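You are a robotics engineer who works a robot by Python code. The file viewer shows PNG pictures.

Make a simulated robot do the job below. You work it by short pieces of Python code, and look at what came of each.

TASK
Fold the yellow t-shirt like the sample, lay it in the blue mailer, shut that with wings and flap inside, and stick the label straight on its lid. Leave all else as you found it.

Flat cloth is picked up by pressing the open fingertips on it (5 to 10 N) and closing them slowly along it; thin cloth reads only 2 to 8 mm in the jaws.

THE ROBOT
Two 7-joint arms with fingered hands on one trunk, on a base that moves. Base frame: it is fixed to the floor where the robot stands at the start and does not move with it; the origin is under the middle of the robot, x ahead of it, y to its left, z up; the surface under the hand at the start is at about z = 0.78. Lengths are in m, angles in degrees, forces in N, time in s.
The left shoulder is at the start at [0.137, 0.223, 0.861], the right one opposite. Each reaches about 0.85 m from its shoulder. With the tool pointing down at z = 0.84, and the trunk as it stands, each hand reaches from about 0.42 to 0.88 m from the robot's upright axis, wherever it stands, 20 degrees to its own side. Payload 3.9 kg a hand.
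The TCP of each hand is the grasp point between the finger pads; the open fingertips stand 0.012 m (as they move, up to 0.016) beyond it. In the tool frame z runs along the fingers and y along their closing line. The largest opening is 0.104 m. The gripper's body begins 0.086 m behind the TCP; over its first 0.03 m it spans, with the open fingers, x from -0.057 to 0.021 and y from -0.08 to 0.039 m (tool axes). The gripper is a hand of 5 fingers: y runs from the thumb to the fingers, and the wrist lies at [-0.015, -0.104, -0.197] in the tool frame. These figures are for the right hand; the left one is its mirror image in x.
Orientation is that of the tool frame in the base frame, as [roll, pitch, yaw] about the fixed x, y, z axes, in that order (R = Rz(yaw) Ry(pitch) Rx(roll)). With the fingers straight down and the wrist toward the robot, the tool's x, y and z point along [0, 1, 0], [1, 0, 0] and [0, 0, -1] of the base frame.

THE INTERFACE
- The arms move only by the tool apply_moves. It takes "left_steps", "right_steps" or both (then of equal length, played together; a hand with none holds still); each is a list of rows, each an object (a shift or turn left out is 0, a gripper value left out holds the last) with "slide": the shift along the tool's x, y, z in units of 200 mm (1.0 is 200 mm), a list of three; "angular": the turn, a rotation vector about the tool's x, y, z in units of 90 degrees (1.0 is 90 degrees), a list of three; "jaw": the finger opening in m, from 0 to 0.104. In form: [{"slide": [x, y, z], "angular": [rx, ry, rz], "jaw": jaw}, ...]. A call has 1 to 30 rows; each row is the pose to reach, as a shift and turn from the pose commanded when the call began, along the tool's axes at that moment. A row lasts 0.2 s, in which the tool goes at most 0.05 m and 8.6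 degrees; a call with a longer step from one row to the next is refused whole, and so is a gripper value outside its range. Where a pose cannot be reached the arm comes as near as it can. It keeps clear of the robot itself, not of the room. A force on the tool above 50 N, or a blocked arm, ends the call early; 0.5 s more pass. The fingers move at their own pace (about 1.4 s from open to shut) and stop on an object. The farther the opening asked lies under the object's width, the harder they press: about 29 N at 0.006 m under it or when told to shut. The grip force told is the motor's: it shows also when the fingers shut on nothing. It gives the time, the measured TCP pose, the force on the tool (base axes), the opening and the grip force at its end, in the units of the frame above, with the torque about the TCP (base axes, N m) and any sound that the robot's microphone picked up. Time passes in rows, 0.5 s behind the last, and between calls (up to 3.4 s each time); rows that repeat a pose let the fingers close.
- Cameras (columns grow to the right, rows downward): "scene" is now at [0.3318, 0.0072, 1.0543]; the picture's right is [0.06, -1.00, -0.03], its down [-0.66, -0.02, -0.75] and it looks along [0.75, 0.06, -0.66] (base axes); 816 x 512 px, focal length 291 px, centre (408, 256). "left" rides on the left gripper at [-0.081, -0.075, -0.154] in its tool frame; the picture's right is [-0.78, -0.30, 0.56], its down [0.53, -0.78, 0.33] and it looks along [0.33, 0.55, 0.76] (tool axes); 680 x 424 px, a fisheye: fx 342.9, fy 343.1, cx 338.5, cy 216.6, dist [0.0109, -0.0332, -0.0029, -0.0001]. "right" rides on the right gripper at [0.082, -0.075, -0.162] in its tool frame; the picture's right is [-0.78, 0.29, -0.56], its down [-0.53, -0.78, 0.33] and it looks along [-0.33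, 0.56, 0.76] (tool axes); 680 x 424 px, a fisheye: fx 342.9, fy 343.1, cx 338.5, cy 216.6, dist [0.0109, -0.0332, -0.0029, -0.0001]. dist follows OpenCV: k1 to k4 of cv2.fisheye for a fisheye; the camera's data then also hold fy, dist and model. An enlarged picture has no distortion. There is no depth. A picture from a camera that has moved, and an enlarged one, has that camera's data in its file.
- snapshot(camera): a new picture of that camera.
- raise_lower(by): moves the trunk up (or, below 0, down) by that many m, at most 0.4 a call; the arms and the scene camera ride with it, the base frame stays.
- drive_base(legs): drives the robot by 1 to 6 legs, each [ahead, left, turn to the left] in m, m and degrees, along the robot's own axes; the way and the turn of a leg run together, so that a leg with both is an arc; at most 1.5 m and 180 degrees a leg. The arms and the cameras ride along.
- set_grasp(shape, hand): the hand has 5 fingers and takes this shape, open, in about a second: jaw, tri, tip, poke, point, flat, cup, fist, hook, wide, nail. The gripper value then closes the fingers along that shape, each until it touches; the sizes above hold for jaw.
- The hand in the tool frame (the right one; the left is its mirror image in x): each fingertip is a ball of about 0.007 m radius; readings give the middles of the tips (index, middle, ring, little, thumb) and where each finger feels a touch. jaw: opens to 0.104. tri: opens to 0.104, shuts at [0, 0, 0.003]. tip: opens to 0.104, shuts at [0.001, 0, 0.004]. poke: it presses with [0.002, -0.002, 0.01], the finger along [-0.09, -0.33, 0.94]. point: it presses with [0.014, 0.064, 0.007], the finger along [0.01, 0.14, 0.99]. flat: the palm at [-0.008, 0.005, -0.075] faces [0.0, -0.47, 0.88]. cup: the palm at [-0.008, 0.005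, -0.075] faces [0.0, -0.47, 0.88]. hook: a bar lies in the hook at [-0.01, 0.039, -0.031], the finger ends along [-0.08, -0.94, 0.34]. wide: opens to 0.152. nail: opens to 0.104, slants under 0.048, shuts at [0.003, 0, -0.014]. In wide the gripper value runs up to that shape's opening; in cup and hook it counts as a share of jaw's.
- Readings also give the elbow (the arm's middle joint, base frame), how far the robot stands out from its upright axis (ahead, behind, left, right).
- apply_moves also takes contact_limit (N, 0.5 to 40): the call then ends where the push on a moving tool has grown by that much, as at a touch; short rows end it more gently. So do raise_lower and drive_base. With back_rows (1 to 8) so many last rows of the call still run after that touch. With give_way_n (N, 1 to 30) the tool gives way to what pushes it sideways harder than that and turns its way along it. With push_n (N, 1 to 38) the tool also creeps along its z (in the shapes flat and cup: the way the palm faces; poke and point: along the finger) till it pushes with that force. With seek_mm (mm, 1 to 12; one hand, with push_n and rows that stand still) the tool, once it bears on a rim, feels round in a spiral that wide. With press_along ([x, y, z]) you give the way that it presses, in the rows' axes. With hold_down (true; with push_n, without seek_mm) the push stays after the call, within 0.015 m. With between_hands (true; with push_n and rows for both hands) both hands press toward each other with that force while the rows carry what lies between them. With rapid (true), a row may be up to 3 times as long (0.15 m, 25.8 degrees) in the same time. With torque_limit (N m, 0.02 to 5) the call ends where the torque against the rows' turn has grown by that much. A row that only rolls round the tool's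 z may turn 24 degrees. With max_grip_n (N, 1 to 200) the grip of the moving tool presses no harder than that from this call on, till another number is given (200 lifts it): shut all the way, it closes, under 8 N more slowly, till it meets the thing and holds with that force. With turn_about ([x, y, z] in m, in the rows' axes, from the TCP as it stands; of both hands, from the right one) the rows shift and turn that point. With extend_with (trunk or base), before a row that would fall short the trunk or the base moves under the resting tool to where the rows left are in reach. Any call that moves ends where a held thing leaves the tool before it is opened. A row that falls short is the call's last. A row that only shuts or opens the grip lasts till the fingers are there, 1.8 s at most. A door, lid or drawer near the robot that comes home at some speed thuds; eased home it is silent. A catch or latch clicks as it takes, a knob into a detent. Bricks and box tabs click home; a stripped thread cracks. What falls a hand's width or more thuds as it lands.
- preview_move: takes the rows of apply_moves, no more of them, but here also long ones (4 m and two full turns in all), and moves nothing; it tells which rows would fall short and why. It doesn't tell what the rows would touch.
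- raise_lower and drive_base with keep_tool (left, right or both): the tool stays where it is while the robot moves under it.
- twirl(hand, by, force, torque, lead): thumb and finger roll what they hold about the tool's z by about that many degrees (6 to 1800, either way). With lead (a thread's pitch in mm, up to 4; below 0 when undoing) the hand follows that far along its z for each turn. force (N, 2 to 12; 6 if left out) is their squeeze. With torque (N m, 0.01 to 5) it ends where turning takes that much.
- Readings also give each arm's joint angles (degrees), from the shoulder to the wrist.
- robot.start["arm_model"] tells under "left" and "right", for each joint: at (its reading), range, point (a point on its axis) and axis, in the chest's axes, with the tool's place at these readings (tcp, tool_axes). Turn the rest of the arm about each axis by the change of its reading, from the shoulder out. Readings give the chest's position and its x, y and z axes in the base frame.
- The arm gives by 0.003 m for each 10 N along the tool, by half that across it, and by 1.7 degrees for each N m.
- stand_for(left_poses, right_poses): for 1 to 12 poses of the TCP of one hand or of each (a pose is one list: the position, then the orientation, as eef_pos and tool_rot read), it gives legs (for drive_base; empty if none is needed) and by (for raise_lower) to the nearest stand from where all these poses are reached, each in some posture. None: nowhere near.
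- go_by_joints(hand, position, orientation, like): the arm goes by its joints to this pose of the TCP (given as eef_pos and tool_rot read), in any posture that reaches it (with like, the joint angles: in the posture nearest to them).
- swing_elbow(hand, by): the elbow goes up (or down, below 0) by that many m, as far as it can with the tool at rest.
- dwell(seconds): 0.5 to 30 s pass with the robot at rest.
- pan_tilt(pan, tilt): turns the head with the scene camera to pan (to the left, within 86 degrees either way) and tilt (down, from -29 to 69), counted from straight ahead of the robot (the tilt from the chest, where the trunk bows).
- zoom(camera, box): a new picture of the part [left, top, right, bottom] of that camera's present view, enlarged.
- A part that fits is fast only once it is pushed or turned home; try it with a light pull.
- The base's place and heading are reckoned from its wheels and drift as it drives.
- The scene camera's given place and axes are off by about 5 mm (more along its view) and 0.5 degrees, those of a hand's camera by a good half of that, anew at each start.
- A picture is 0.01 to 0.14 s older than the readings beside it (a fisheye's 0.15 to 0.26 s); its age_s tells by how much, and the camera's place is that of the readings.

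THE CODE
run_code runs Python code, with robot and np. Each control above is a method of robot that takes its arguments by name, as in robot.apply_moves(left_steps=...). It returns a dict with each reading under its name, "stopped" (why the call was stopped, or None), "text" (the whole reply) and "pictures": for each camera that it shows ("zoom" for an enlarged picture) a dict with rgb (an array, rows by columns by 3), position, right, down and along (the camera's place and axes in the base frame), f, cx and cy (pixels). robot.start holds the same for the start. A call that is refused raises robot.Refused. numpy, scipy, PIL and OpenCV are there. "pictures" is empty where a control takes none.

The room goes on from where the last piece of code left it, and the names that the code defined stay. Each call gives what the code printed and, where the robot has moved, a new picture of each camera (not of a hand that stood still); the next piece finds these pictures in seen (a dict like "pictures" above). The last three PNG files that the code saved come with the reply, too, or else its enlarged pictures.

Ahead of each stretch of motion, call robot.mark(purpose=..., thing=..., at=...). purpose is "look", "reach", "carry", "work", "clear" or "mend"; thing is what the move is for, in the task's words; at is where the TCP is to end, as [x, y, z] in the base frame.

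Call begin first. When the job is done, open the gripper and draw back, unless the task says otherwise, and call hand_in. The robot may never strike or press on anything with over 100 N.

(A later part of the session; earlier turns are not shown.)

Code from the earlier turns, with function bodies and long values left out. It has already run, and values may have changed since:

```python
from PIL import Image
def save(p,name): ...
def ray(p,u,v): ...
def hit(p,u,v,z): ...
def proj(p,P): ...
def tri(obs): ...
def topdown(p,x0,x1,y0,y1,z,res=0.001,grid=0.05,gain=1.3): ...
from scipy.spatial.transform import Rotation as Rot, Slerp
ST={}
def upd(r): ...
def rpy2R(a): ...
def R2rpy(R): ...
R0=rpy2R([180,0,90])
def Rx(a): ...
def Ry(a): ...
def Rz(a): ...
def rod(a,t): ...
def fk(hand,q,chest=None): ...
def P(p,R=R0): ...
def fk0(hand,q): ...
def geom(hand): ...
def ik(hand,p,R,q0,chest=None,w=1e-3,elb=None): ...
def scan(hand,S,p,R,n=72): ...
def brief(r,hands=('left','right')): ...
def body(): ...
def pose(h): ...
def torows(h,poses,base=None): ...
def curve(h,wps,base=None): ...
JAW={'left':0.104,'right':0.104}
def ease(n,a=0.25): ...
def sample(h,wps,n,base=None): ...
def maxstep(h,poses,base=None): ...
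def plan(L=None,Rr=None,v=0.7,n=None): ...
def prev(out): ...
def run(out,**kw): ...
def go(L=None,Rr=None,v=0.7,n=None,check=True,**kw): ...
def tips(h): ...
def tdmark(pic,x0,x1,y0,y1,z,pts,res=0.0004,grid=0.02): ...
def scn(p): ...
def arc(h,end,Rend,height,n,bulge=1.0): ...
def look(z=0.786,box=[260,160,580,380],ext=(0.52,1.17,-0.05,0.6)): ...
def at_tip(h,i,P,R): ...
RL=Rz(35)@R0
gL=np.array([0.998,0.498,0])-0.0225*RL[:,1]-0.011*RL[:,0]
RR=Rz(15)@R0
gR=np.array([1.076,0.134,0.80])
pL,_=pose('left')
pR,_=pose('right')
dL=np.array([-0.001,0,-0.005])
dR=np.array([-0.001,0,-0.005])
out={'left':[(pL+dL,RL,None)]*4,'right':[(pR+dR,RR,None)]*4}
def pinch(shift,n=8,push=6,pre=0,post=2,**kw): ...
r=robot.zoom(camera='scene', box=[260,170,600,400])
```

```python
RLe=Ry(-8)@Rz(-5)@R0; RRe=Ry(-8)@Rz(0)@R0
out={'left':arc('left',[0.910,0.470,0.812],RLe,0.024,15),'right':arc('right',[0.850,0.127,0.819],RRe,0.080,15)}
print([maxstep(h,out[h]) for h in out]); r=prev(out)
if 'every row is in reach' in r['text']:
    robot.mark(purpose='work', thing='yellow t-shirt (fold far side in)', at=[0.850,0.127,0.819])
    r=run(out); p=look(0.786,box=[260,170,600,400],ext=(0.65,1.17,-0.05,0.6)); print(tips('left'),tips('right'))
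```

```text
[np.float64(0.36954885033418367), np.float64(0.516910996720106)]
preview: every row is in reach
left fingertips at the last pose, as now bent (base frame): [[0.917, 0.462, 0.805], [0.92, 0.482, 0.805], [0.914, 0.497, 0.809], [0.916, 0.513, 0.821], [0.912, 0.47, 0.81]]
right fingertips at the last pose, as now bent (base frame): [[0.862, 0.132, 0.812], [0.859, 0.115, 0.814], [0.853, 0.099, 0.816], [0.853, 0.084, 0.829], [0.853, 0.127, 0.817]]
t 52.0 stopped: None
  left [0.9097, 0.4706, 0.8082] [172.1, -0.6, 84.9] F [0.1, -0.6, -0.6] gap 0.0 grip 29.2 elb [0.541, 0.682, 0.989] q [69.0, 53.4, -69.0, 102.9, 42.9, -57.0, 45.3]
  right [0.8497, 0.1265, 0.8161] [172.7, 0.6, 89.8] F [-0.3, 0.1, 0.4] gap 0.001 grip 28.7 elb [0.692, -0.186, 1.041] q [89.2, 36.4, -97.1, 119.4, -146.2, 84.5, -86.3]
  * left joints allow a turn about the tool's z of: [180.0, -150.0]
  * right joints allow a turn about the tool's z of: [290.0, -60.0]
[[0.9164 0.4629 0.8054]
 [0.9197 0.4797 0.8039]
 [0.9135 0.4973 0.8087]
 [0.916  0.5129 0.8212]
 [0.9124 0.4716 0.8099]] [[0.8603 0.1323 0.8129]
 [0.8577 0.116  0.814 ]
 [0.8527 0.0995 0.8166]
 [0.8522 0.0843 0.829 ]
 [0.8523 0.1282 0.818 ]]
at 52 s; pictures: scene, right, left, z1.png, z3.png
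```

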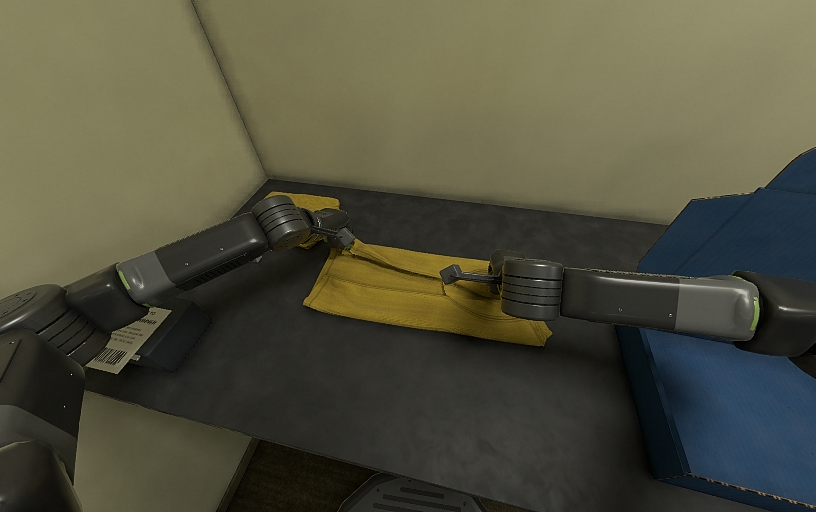

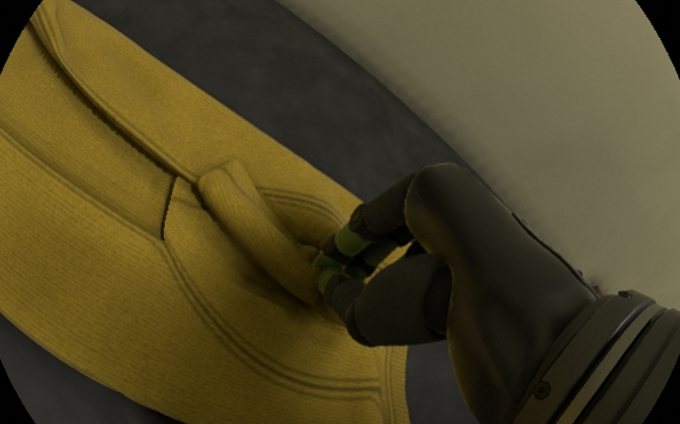

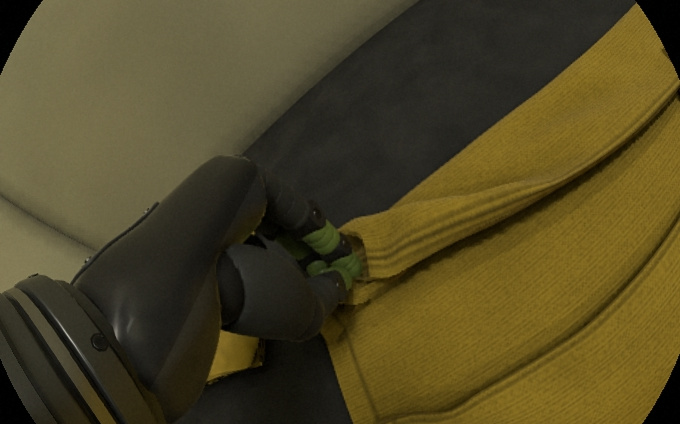

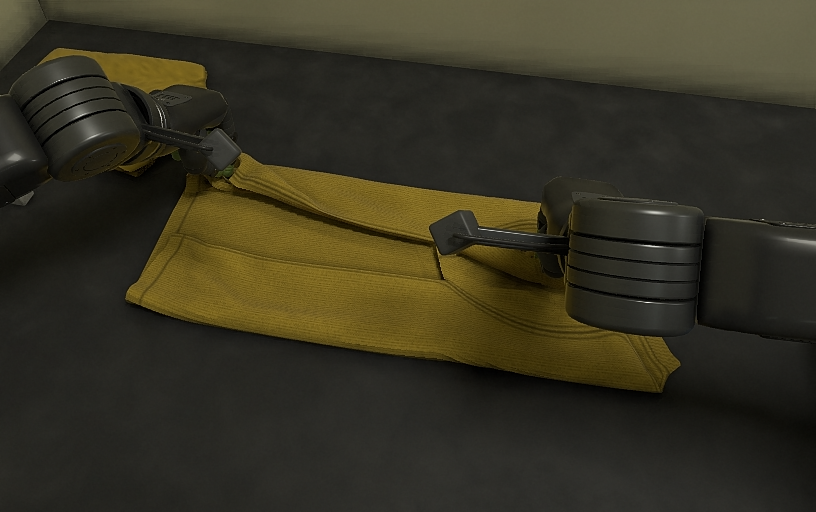

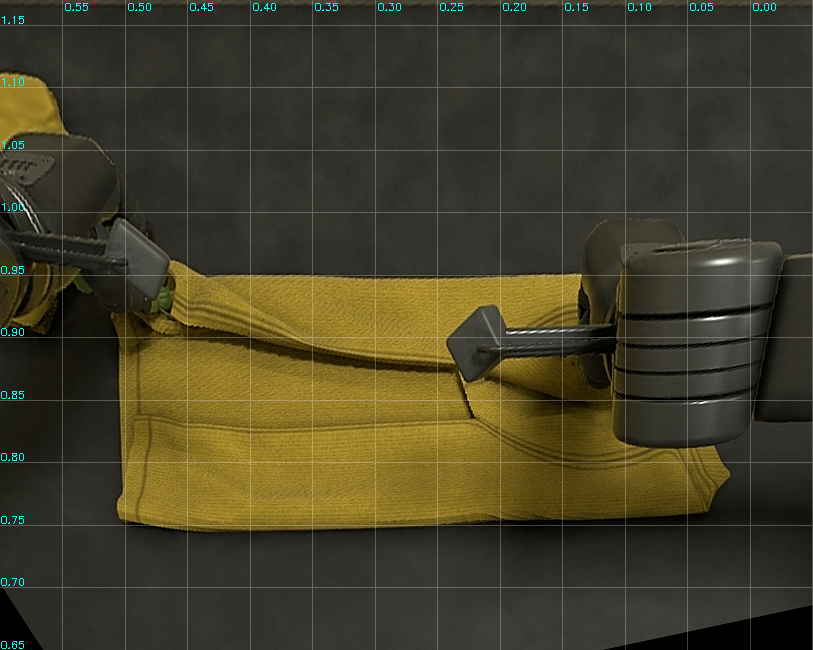

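```python
robot.mark(purpose='work', thing='yellow t-shirt (lay the far side down)', at=[0.86,0.13,0.82])
pL,RLc=pose('left'); pR,RRc=pose('right')
oL=[];oR=[]
sl=Slerp([0,1],Rot.from_matrix(np.array([RLc,R0]))); sr=Slerp([0,1],Rot.from_matrix(np.array([RRc,R0])))
for k in (0.2,0.4,0.6,0.8,1.0):
    oL.append((pL+np.array([0.006,0.003,0.012])*k,sl(k).as_matrix(),0.05*k)); oR.append((pR+np.array([0.012,0.012,0.010])*k,sr(k).as_matrix(),0.06*k))
r=run({'left':oL,'right':oR})
print(tips('left'),tips('right'))
r=robot.zoom(camera='left', box=[260,160,480,380]); Zl=r['pictures']['zoom']; save(Zl,'z1.png')
r=robot.zoom(camera='right', box=[160,150,420,400]); Zr=r['pictures']['zoom']; save(Zr,'z2.png')
a=tdmark(Zl,0.82,1.02,0.36,0.56,0.792,tips('left')); b=tdmark(Zr,0.78,0.98,0.05,0.25,0.796,tips('right'))
h=min(a.shape[0],b.shape[0]); Image.fromarray(np.hstack([a[:h],b[:h]])).save('z3.png')
```

```text
t 54.2 stopped: None
  left [0.9157, 0.4736, 0.8201] [-179.7, -0.2, 90.1] F [0.3, -0.2, -0.2] gap 0.0494 grip 0.1 elb [0.567, 0.666, 0.998] q [73.9, 48.9, -68.6, 96.9, 50.5, -67.5, 44.0]
  right [0.8617, 0.1381, 0.8253] [179.6, 0.1, 90.0] F [-0.5, -0.1, 0.1] gap 0.0611 grip 0.1 elb [0.7, -0.174, 1.051] q [91.2, 34.2, -93.9, 112.7, -135.1, 82.3, -92.3]
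  * left joints allow a turn about the tool's z of: [120.0, -150.0]
  * right joints allow a turn about the tool's z of: [290.0, -60.0]
[[0.9471 0.4673 0.8158]
 [0.9476 0.484  0.8165]
 [0.9475 0.5017 0.8198]
 [0.9499 0.5164 0.8318]
 [0.8831 0.4738 0.8167]] [[0.8992 0.1435 0.8218]
 [0.8989 0.1274 0.8215]
 [0.8984 0.1107 0.8259]
 [0.9015 0.0952 0.8382]
 [0.8235 0.1377 0.8228]]
at 54 s; pictures: scene, right, left, z1.png, z2.png, z3.png
```

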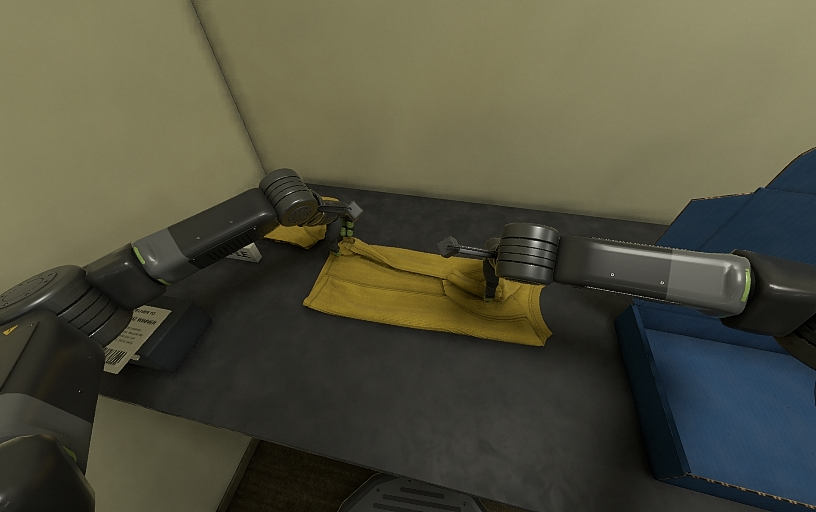

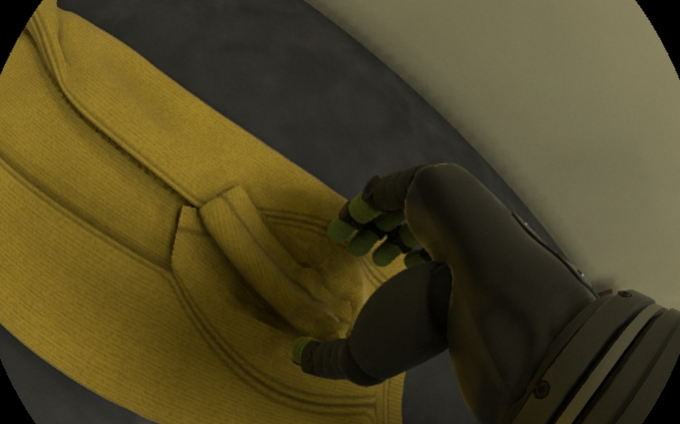

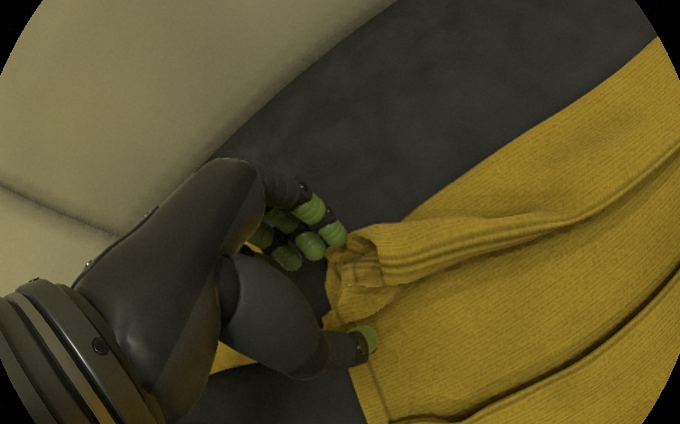

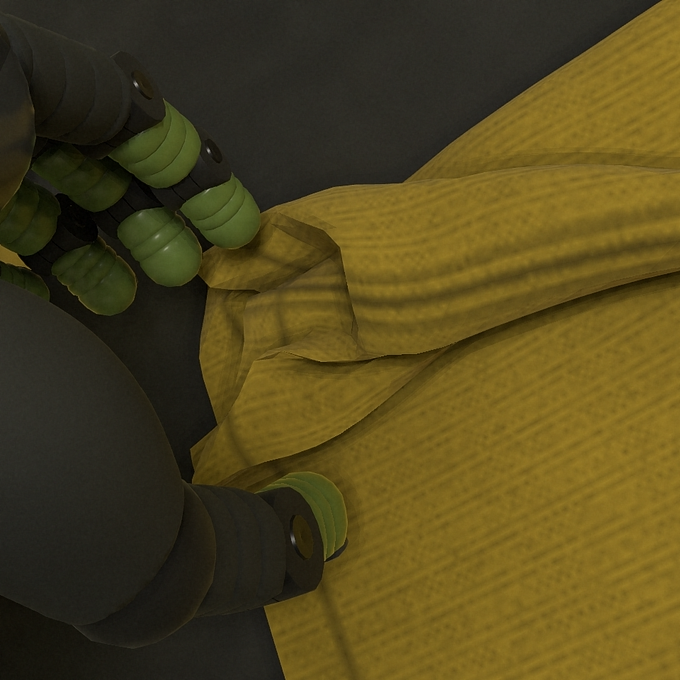

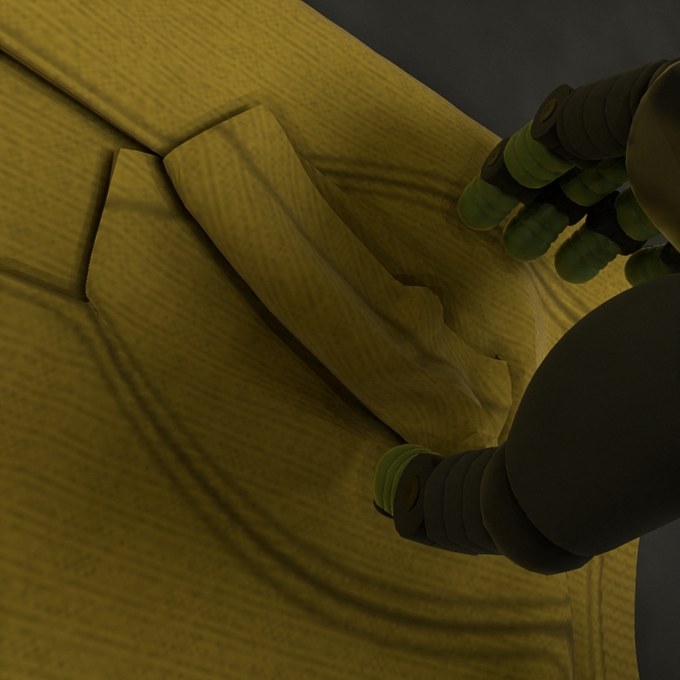

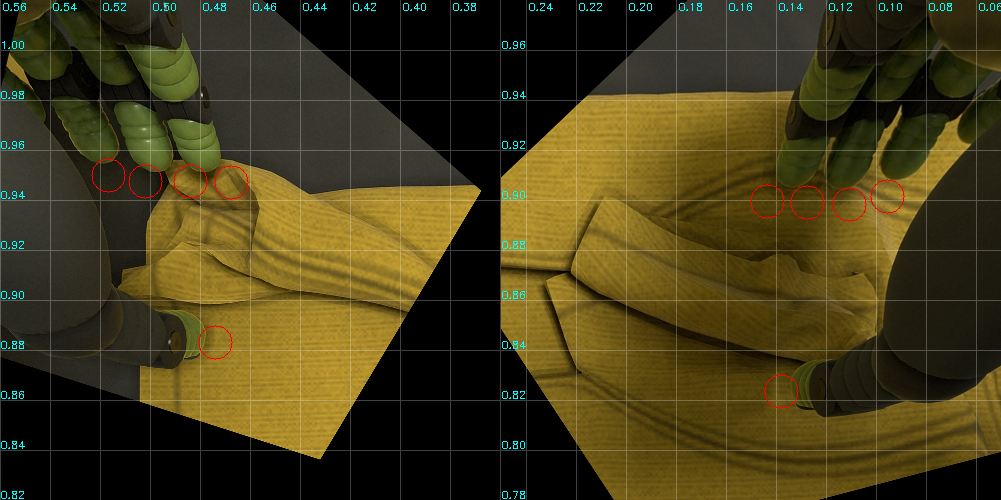

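```python
Rb=Ry(12)@R0
L=[(at_tip('left',1,P,Rq),Rq) for P,Rq in (([0.970,0.480,0.812],Ry(6)@R0),([0.966,0.480,0.800],Rb),([0.925,0.482,0.7995],Rb),([0.885,0.484,0.801],Rb),([0.872,0.47,0.83],Rb),([0.88,0.40,0.88],Rz(-20)@R0))]
Rr=[(at_tip('right',1,P,Rq),Rq) for P,Rq in (([0.907,0.142,0.812],Ry(6)@R0),([0.898,0.142,0.8025],Rb),([0.85,0.138,0.803],Rb),([0.805,0.130,0.806],Rb),([0.79,0.12,0.835],Rb),([0.78,0.06,0.88],Rz(20)@R0))]
out=plan(L,Rr,v=0.6); print(len(out['left']),[maxstep(h,out[h]) for h in out]); r=prev(out)
if 'every row is in reach' in r['text']:
    robot.mark(purpose='work', thing='yellow t-shirt (smooth the far flap)', at=[float(x) for x in Rr[-1][0]])
    r=run(out); p=look(0.786,box=[260,170,600,400],ext=(0.65,1.17,-0.05,0.6))
```

```text
16 [np.float64(0.5793571897163261), np.float64(0.5965307842651485)]
preview: every row is in reach
left fingertips at the last pose, as now bent (base frame): [[0.874, 0.385, 0.879], [0.88, 0.401, 0.879], [0.886, 0.417, 0.883], [0.893, 0.43, 0.895], [0.815, 0.413, 0.88]]
right fingertips at the last pose, as now bent (base frame): [[0.775, 0.075, 0.881], [0.781, 0.059, 0.88], [0.786, 0.044, 0.884], [0.794, 0.03, 0.896], [0.706, 0.044, 0.882]]
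t 58.5 stopped: None
  left [0.8462, 0.4017, 0.8835] [-179.9, 0.1, 69.9] F [0.6, 0.2, -1.1] gap 0.0495 grip 0.0 elb [0.56, 0.678, 1.02] q [78.4, 51.9, -66.2, 113.0, 62.3, -71.3, 34.5]
  right [0.7423, 0.056, 0.8842] [-179.9, -0.5, 109.7] F [-0.2, 0.2, 0.2] gap 0.0612 grip 0.0 elb [0.601, -0.294, 1.076] q [94.8, 61.8, -87.1, 142.0, -124.2, 76.1, -111.0]
  * left joints allow a turn about the tool's z of: [190.0, -160.0]
  * right joints allow a turn about the tool's z of: [310.0, -40.0]
at 59 s; pictures: scene, right, left, z1.png, z3.png
```

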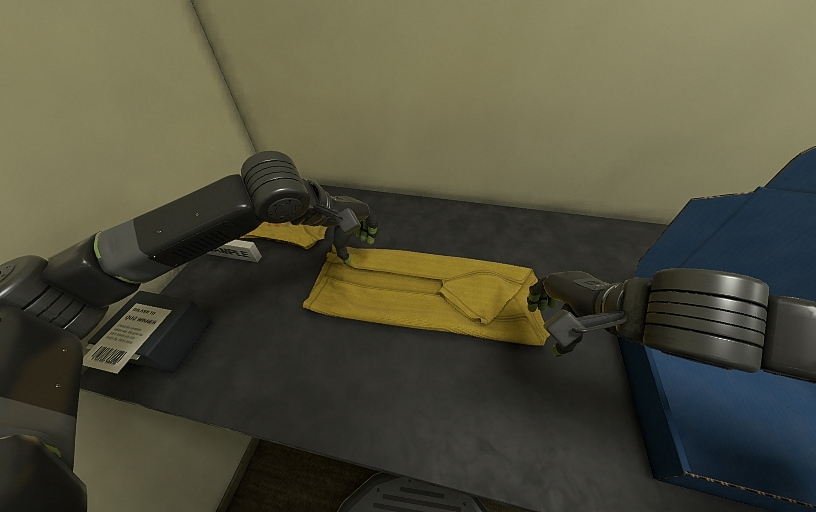

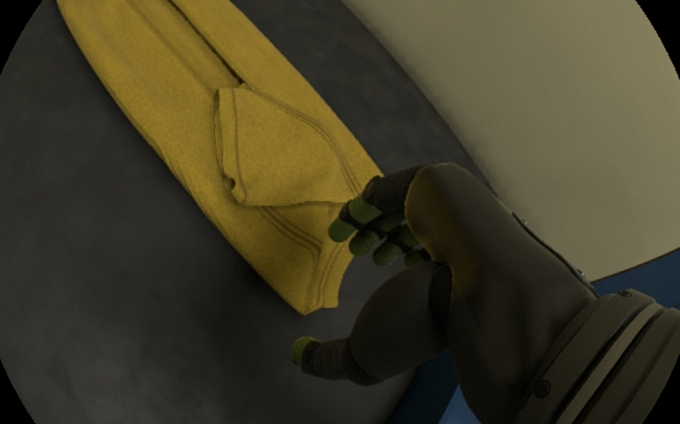

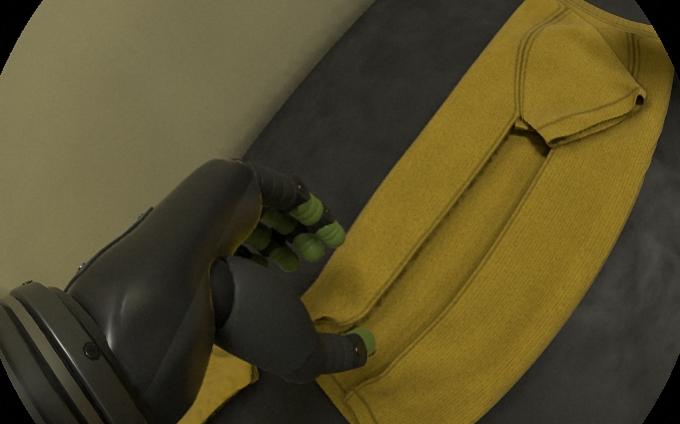

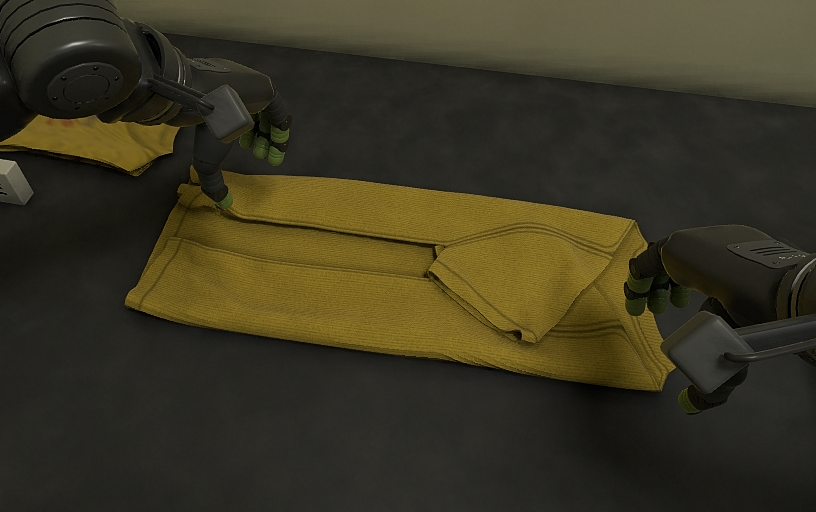

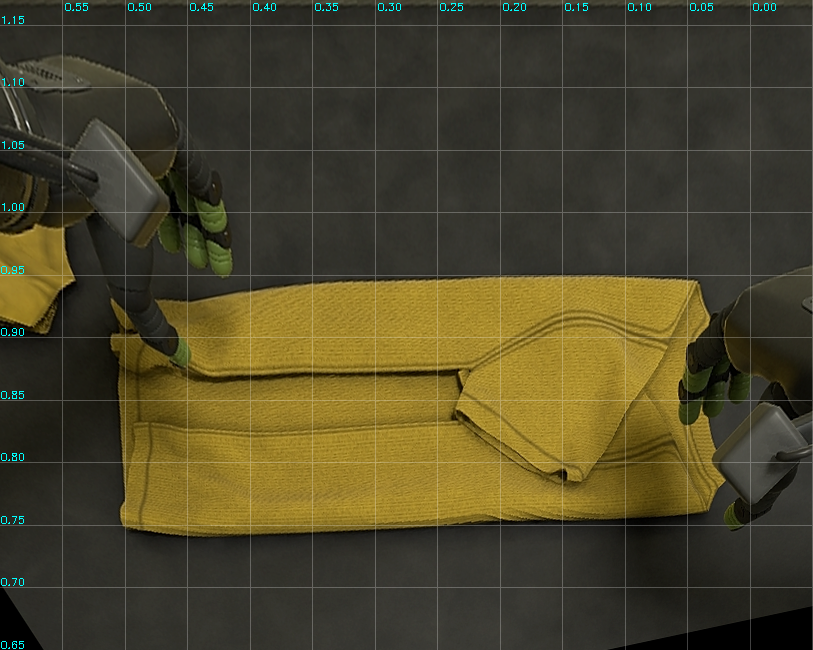

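```python
S8=dict(seen)
r=robot.zoom(camera='scene', box=[300,225,396,290]); save(r['pictures']['zoom'],'z1.png')
r=robot.zoom(camera='right', box=[200,130,420,340]); Zr=r['pictures']['zoom']
r=robot.zoom(camera='left', box=[480,0,680,160]); Zl=r['pictures']['zoom']
a=topdown(Zl,0.72,0.98,-0.02,0.2,0.788,res=0.0004,grid=0.02); b=topdown(Zr,0.72,0.98,-0.02,0.2,0.788,res=0.0004,grid=0.02)
h=min(a.shape[0],b.shape[0]); Image.fromarray(np.hstack([a[:h],b[:h]])).save('z2.png')
def chest_at(dx=0,dy=0,dth=0):
    c=np.array(ST['chest position']); A=np.array(ST['chest axes']).T; b=np.array(ST['robot x, y, heading'][:2]+[0])
    return (Rz(dth)@(c-b)+b+np.array([dx,dy,0]),Rz(dth)@A)
def track(h,poses,chest=None,q=None,elb=None):
    q=np.array(ST[h+'_joint angles']) if q is None else np.array(q,float)
    for p,R in poses:
        q,ep,er,pts=ik(h,np.array(p,float),R,q,chest,elb=elb)
        print(h,np.round(p,3),'err %.3f %.1f'%(ep,er),np.round(q),'elb',np.round(pts[3],2),'wr',np.round(pts[5],2))
    return q
for ch in(chest_at(),chest_at(-0.08,0.03,-4)):
    track('right',[([0.78,0.055,0.8],Rz(55)@R0),([0.78,0.26,1.0],Rz(70)@R0),([0.77,0.46,0.82],Rz(90)@R0)],ch)
    track('left',[([0.925,0.06,0.8],Rz(-55)@R0),([0.925,0.26,1.0],Rz(-70)@R0),([0.915,0.46,0.82],Rz(-90)@R0)],ch)
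```

```text
right [0.78  0.055 0.8  ] err 0.000 0.0 [  86.   63.  -93.  123. -110.   45. -166.] elb [ 0.59 -0.3   1.05] wr [ 0.73 -0.04  1.  ]
right [0.78 0.26 1.  ] err 0.000 0.0 [ 108.   27.  -81.  105.  -87.   64. -164.] elb [ 0.71 -0.14  1.14] wr [0.76 0.16 1.2 ]
right [0.77 0.46 0.82] err 0.010 7.0 [ 102.   -8. -109.   78.  -90.   34. -172.] elb [0.72 0.06 1.1 ] wr [0.75 0.35 1.01]
left [0.925 0.06  0.8  ] err 0.000 0.0 [ 79.  -6. -74.  56.  66. -57.  -2.] elb [0.68 0.39 0.99] wr [0.88 0.15 1.  ]
left [0.925 0.26  1.   ] err 0.000 0.0 [ 92.  17. -57.  67.  90. -84. -27.] elb [0.68 0.52 1.07] wr [0.9  0.36 1.2 ]
left [0.915 0.46  0.82 ] err 0.000 0.0 [ 76.  32. -54.  53.  97. -91. -79.] elb [0.63 0.59 0.99] wr [0.93 0.56 1.02]
right [0.78  0.055 0.8  ] err 0.006 4.4 [ 120.   43. -138.  106.  -90.   18. -172.] elb [ 0.55 -0.22  1.16] wr [ 0.71 -0.03  1.  ]
right [0.78 0.26 1.  ] err 0.011 6.7 [ 104.   23.  -79.   92.  -90.   66. -172.] elb [ 0.62 -0.11  1.12] wr [0.73 0.16 1.19]
right [0.77 0.46 0.82] err 0.023 15.8 [ 105.   -9. -115.   73.  -90.   26. -172.] elb [0.63 0.07 1.12] wr [0.71 0.34 1.01]
left [0.925 0.06  0.8  ] err 0.007 2.0 [ 87. -23. -79.   9.  92. -48. -31.] elb [0.6  0.3  1.04] wr [0.86 0.16 1.  ]
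left [0.925 0.26  1.   ] err 0.000 0.0 [103.   8. -71.  35. 102. -79. -44.] elb [0.63 0.47 1.12] wr [0.9  0.36 1.2 ]
left [0.915 0.46  0.82 ] err 0.003 1.1 [ 90.  14. -68.   7. 106. -90. -99.] elb [0.63 0.51 1.05] wr [0.92 0.56 1.02]
at 59 s; pictures: z1.png, z2.png
```

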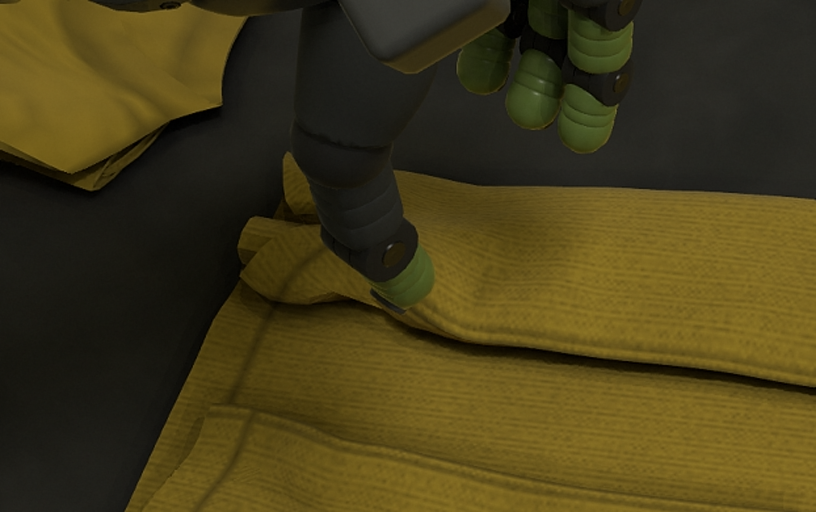

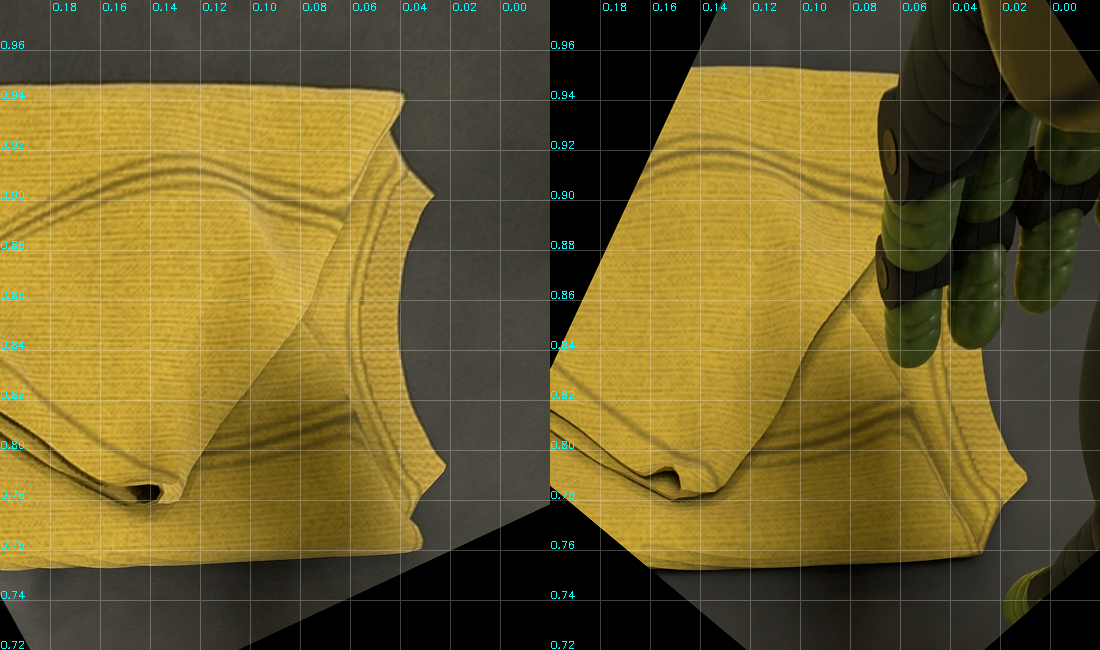

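```python
RL=Rz(-70)@R0; RR=Rz(48)@R0
gL=np.array([0.916,0.068,0.808]); gR=np.array([0.767,0.035,0.808])+0.029*RR[:,1]
print(gR)
robot.mark(purpose='reach', thing='yellow t-shirt (shoulder corners)', at=[float(x) for x in gL])
r=go(L=[(gL+[-0.01,0.04,0.05],Rz(-62)@R0,0.043),(gL,RL,0.043)],Rr=[(gR+[-0.008,0,0.04],RR,0.043),(gR,RR,0.043)],v=0.75)
def hover(extL,extR,z):
    pl=robot.snapshot(camera='left')['pictures']['left']; pr=robot.snapshot(camera='right')['pictures']['right']
    a=tdmark(pl,*extL,z,tips('left')); b=tdmark(pr,*extR,z,tips('right'))
    h=min(a.shape[0],b.shape[0]); Image.fromarray(np.hstack([a[:h],b[:h]])).save('z1.png')
if r is not None:
    print(tips('left'),tips('right')); hover((0.8,1.0,-0.02,0.18),(0.7,0.9,-0.02,0.18),0.787)
```

```text
[0.7864 0.0566 0.808 ]
t 62.4 stopped: None
  left [0.9167, 0.0668, 0.8079] [-179.9, -0.4, 20.2] F [1.7, 1.0, -3.2] gap 0.0435 grip 0.0 elb [0.691, 0.398, 1.005] q [82.8, -4.0, -78.3, 54.4, 83.2, -56.4, -21.3]
  right [0.7867, 0.0573, 0.8084] [-179.9, 0.1, 138.5] F [-0.6, 0.1, 0.2] gap 0.0436 grip 0.1 elb [0.593, -0.297, 1.051] q [86.9, 62.7, -93.3, 124.8, -116.5, 48.2, -154.5]
  * left joints allow a turn about the tool's z of: [30.0, -100.0]
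  * right joints allow a turn about the tool's z of: [150.0, -10.0]
[[0.921  0.0373 0.8033]
 [0.937  0.0434 0.8035]
 [0.9533 0.0487 0.8076]
 [0.9674 0.0523 0.82  ]
 [0.9061 0.0945 0.8047]] [[0.8011 0.0822 0.8038]
 [0.8144 0.0719 0.804 ]
 [0.8271 0.0624 0.8077]
 [0.8399 0.0526 0.8206]
 [0.7681 0.0355 0.8057]]
at 62 s; pictures: scene, right, left, z1.png
```

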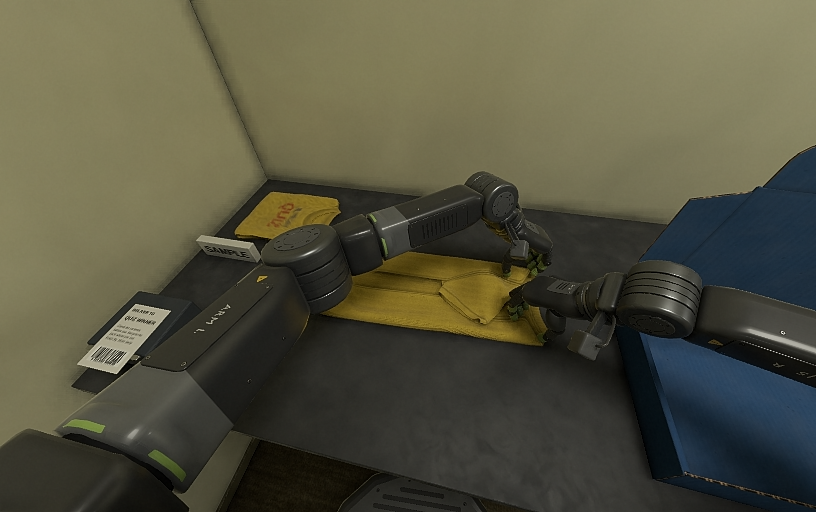

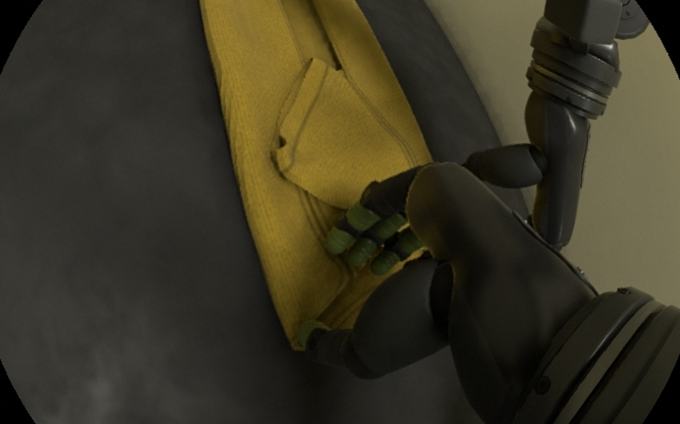

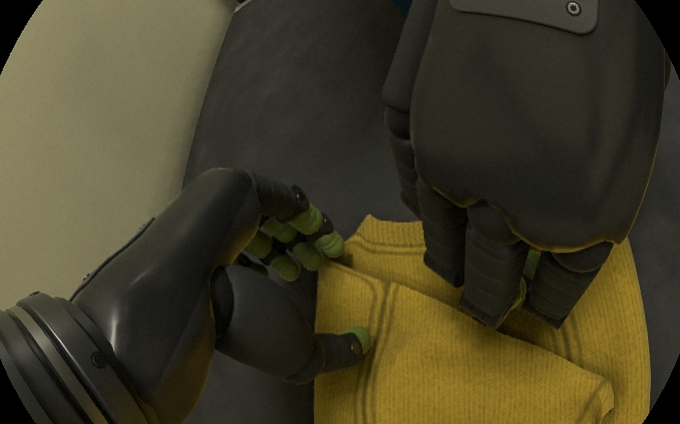

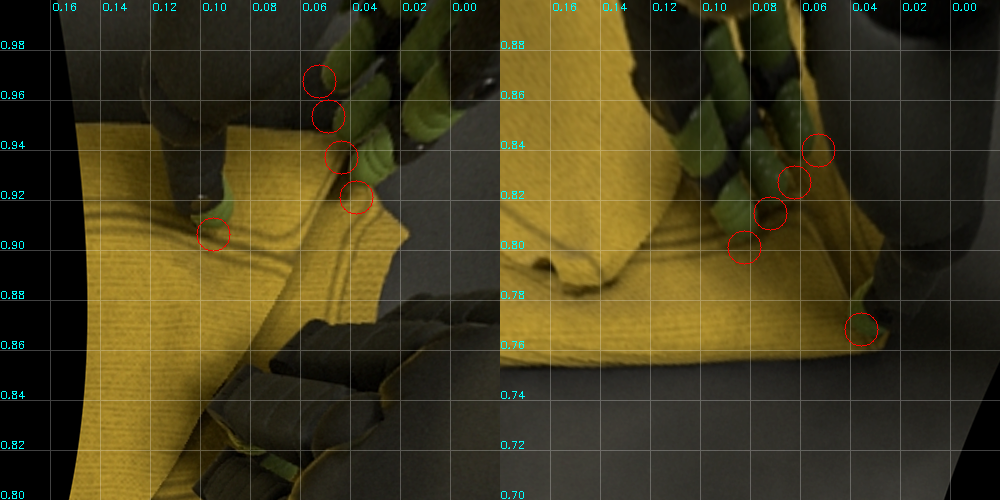

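```python
robot.mark(purpose='reach', thing='yellow t-shirt (pinch shoulder corners)', at=[0.91,0.088,0.795])
pL,_=pose('left'); pR,_=pose('right')
dL=np.array([0,0.003,-0.011]); dR=np.array([0,0,-0.011])
out={'left':[(pL+dL*k,RL,None) for k in(0.6,1,1,1,1,1)],'right':[(pR+dR*k,RR,None) for k in(0.6,1,1,1,1,1)]}
r=run(out,push_n=6.5); print(tips('left'),tips('right'))
r=pinch({'left':-0.022,'right':0.015},n=8,pre=1,push=6.5)
print(tips('left'),tips('right'))
r=robot.zoom(camera='left', box=[250,170,470,370]); save(r['pictures']['zoom'],'z1.png')
r=robot.zoom(camera='right', box=[200,170,420,370]); save(r['pictures']['zoom'],'z2.png')
r=robot.zoom(camera='scene', box=[430,220,622,370]); save(r['pictures']['zoom'],'z3.png')
```

```text
t 64.1 stopped: None
  left [0.9168, 0.0682, 0.7938] [179.4, 0.0, 19.7] F [1.0, 1.3, 6.7] gap 0.0427 grip 0.1 elb [0.688, 0.397, 0.9951] q [80.9, -4.2, -77.6, 52.7, 83.5, -55.4, -24.3]
  right [0.7869, 0.0584, 0.7947] [179.5, 0.1, 138.0] F [-0.6, -1.2, 8.4] gap 0.0423 grip 0.0 elb [0.593, -0.296, 1.044] q [84.6, 62.4, -93.7, 124.0, -119.7, 46.3, -153.1]
  * left_mean force: [1.07, 1.32, 8.21]
  * right_mean force: [0.01, -0.7, 7.26]
  * left joints allow a turn about the tool's z of: [20.0, -100.0]
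  * right joints allow a turn about the tool's z of: [150.0, -10.0]
[[0.9208 0.0386 0.7896]
 [0.9376 0.0461 0.7896]
 [0.9532 0.0498 0.7937]
 [0.9674 0.0534 0.806 ]
 [0.9064 0.096  0.7903]] [[0.8011 0.0822 0.7913]
 [0.8135 0.0716 0.7903]
 [0.8274 0.0631 0.7943]
 [0.84   0.0531 0.8073]
 [0.7672 0.0367 0.7911]]
t 66.9 stopped: None
  left [0.9102, 0.0892, 0.7917] [179.0, 0.0, 19.7] F [3.3, -0.2, 7.2] gap 0.0072 grip 29.1 elb [0.687, 0.425, 0.989] q [79.9, 0.7, -77.6, 59.4, 82.4, -55.4, -22.3]
  right [0.797, 0.0687, 0.7947] [179.7, 0.1, 137.9] F [0.3, -1.5, 8.2] gap 0.0059 grip 29.5 elb [0.606, -0.287, 1.042] q [84.8, 59.6, -93.3, 121.9, -119.4, 47.2, -152.6]
  * left_mean force: [3.14, -0.26, 7.57]
  * right_mean force: [-0.12, -1.11, 7.57]
  * left joints allow a turn about the tool's z of: [30.0, -110.0]
  * right joints allow a turn about the tool's z of: [150.0, -10.0]
[[0.9022 0.0753 0.7883]
 [0.9226 0.0835 0.7891]
 [0.9384 0.0935 0.7919]
 [0.9535 0.0961 0.8033]
 [0.9056 0.0866 0.7937]] [[0.7992 0.0836 0.7905]
 [0.8091 0.0649 0.7923]
 [0.8202 0.0545 0.7932]
 [0.8336 0.0458 0.8061]
 [0.7941 0.071  0.7958]]
at 68 s; pictures: scene, right, left, z1.png, z2.png, z3.png
```

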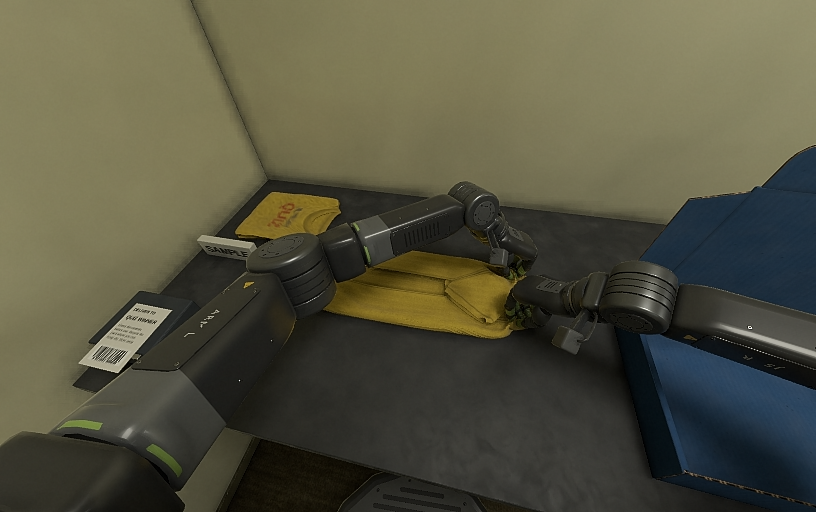

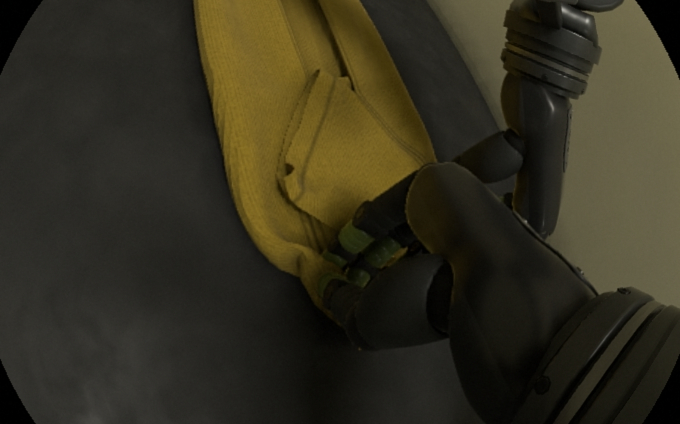

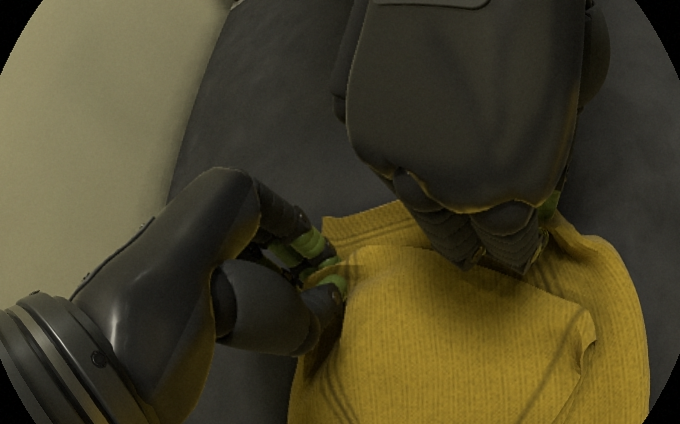

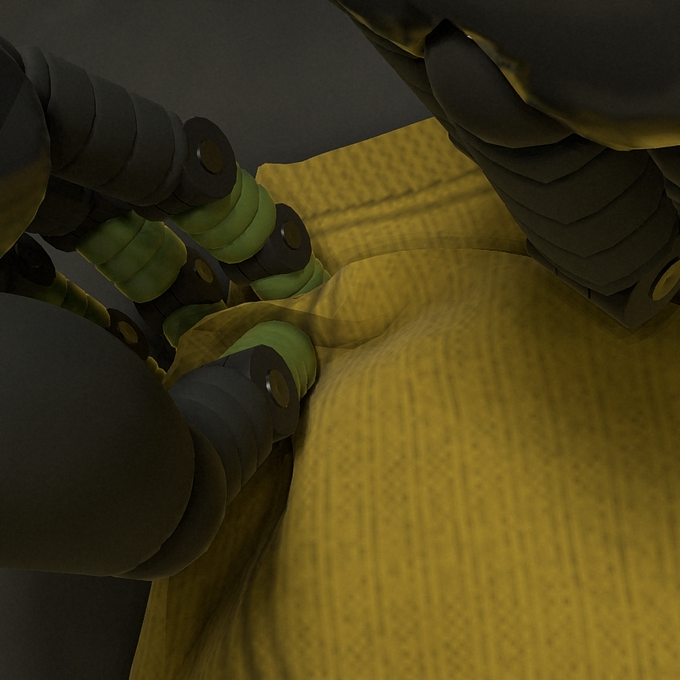

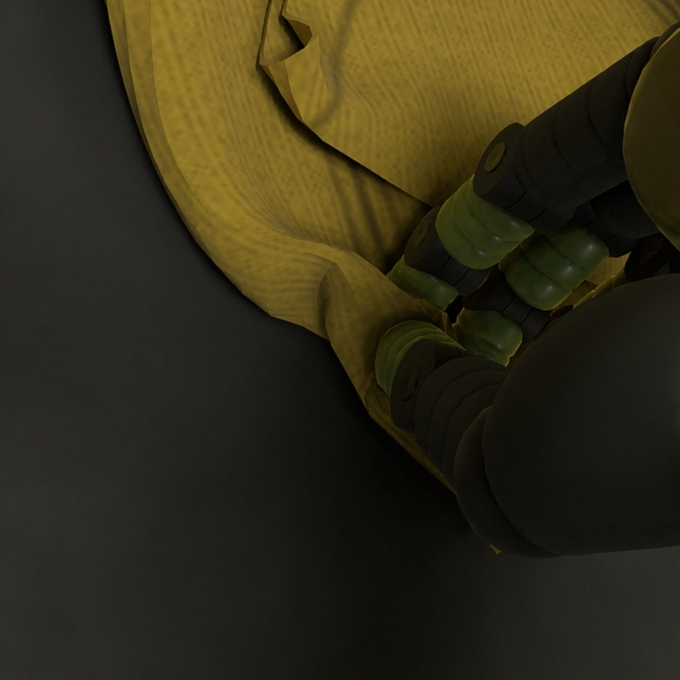

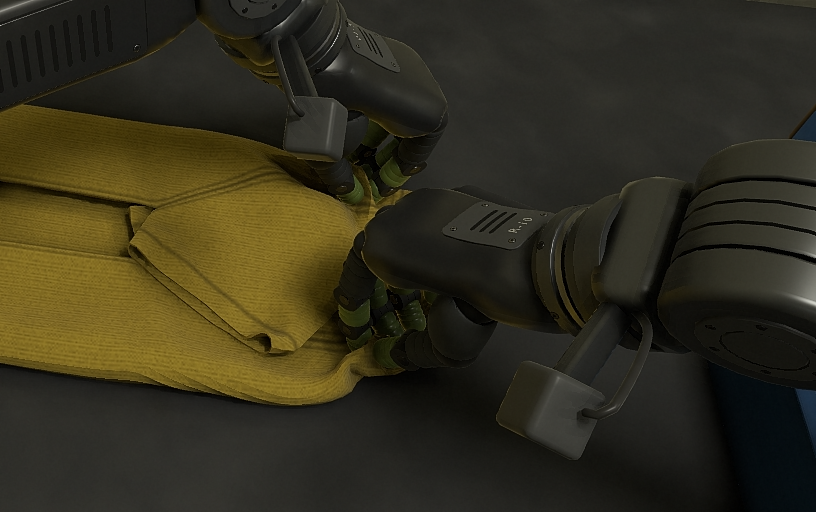

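```python
RLe=Rz(-92)@R0; RRe=Rz(68)@R0
out={'left':arc('left',[0.905,0.424,0.826],RLe,0.078,17,bulge=0.55),'right':arc('right',[0.783,0.428,0.826],RRe,0.078,17,bulge=0.55)}
print([maxstep(h,out[h]) for h in out]); r=prev(out)
print(np.array([o[0] for o in out['left']]))
if 'every row is in reach' in r['text']:
    robot.mark(purpose='work', thing='yellow t-shirt (fold in half)', at=[0.905,0.424,0.826])
    r=run(out); p=look(0.795,box=[240,170,560,400],ext=(0.65,1.1,0.1,0.6)); print(tips('left'),tips('right'))
```

```text
[np.float64(0.6095687414916029), np.float64(0.6514551607769862)]
preview: every row is in reach
left fingertips at the last pose, as now bent (base frame): [[0.902, 0.413, 0.82], [0.915, 0.416, 0.821], [0.93, 0.42, 0.824], [0.946, 0.418, 0.835], [0.903, 0.425, 0.826]]
right fingertips at the last pose, as now bent (base frame): [[0.782, 0.441, 0.817], [0.795, 0.429, 0.82], [0.809, 0.422, 0.821], [0.825, 0.417, 0.834], [0.781, 0.429, 0.823]]
[[0.9101 0.0925 0.797 ]
 [0.91   0.1001 0.8077]
 [0.9098 0.1142 0.8234]
 [0.9095 0.134  0.8403]
 [0.9091 0.1572 0.8554]
 [0.9087 0.1834 0.8683]
 [0.9083 0.2118 0.8782]
 [0.9078 0.2415 0.8848]
 [0.9074 0.2717 0.8879]
 [0.9069 0.3014 0.8874]
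 [0.9065 0.3298 0.8833]
 [0.9061 0.356  0.8758]
 [0.9057 0.3792 0.8654]
 [0.9054 0.399  0.8526]
 [0.9052 0.4131 0.8398]
 [0.9051 0.4207 0.8307]
 [0.905  0.424  0.826 ]]
t 72.2 stopped: None
  left [0.9034, 0.4254, 0.8241] [-179.2, 0.7, -1.6] F [1.4, 1.4, -3.4] gap 0.0044 grip 28.6 elb [0.629, 0.604, 1.004] q [79.4, 33.9, -65.2, 61.3, 104.6, -84.7, -72.6]
  right [0.7825, 0.4281, 0.8222] [-179.6, -0.1, 157.9] F [0.2, 0.3, 0.7] gap 0.0 grip 28.7 elb [0.728, 0.024, 1.039] q [89.6, -1.3, -92.0, 82.5, -112.6, 53.3, -154.0]
  * left joints allow a turn about the tool's z of: [50.0, -100.0]
  * right joints allow a turn about the tool's z of: [80.0, -10.0]
[[0.9013 0.411  0.8191]
 [0.9145 0.4171 0.8191]
 [0.9306 0.4211 0.8236]
 [0.9458 0.4182 0.8353]
 [0.9011 0.4237 0.8255]] [[0.7826 0.4426 0.8161]
 [0.7941 0.4271 0.82  ]
 [0.8078 0.4191 0.8208]
 [0.8242 0.414  0.8339]
 [0.7799 0.4291 0.8216]]
at 73 s; pictures: scene, right, left, z1.png, z3.png
```

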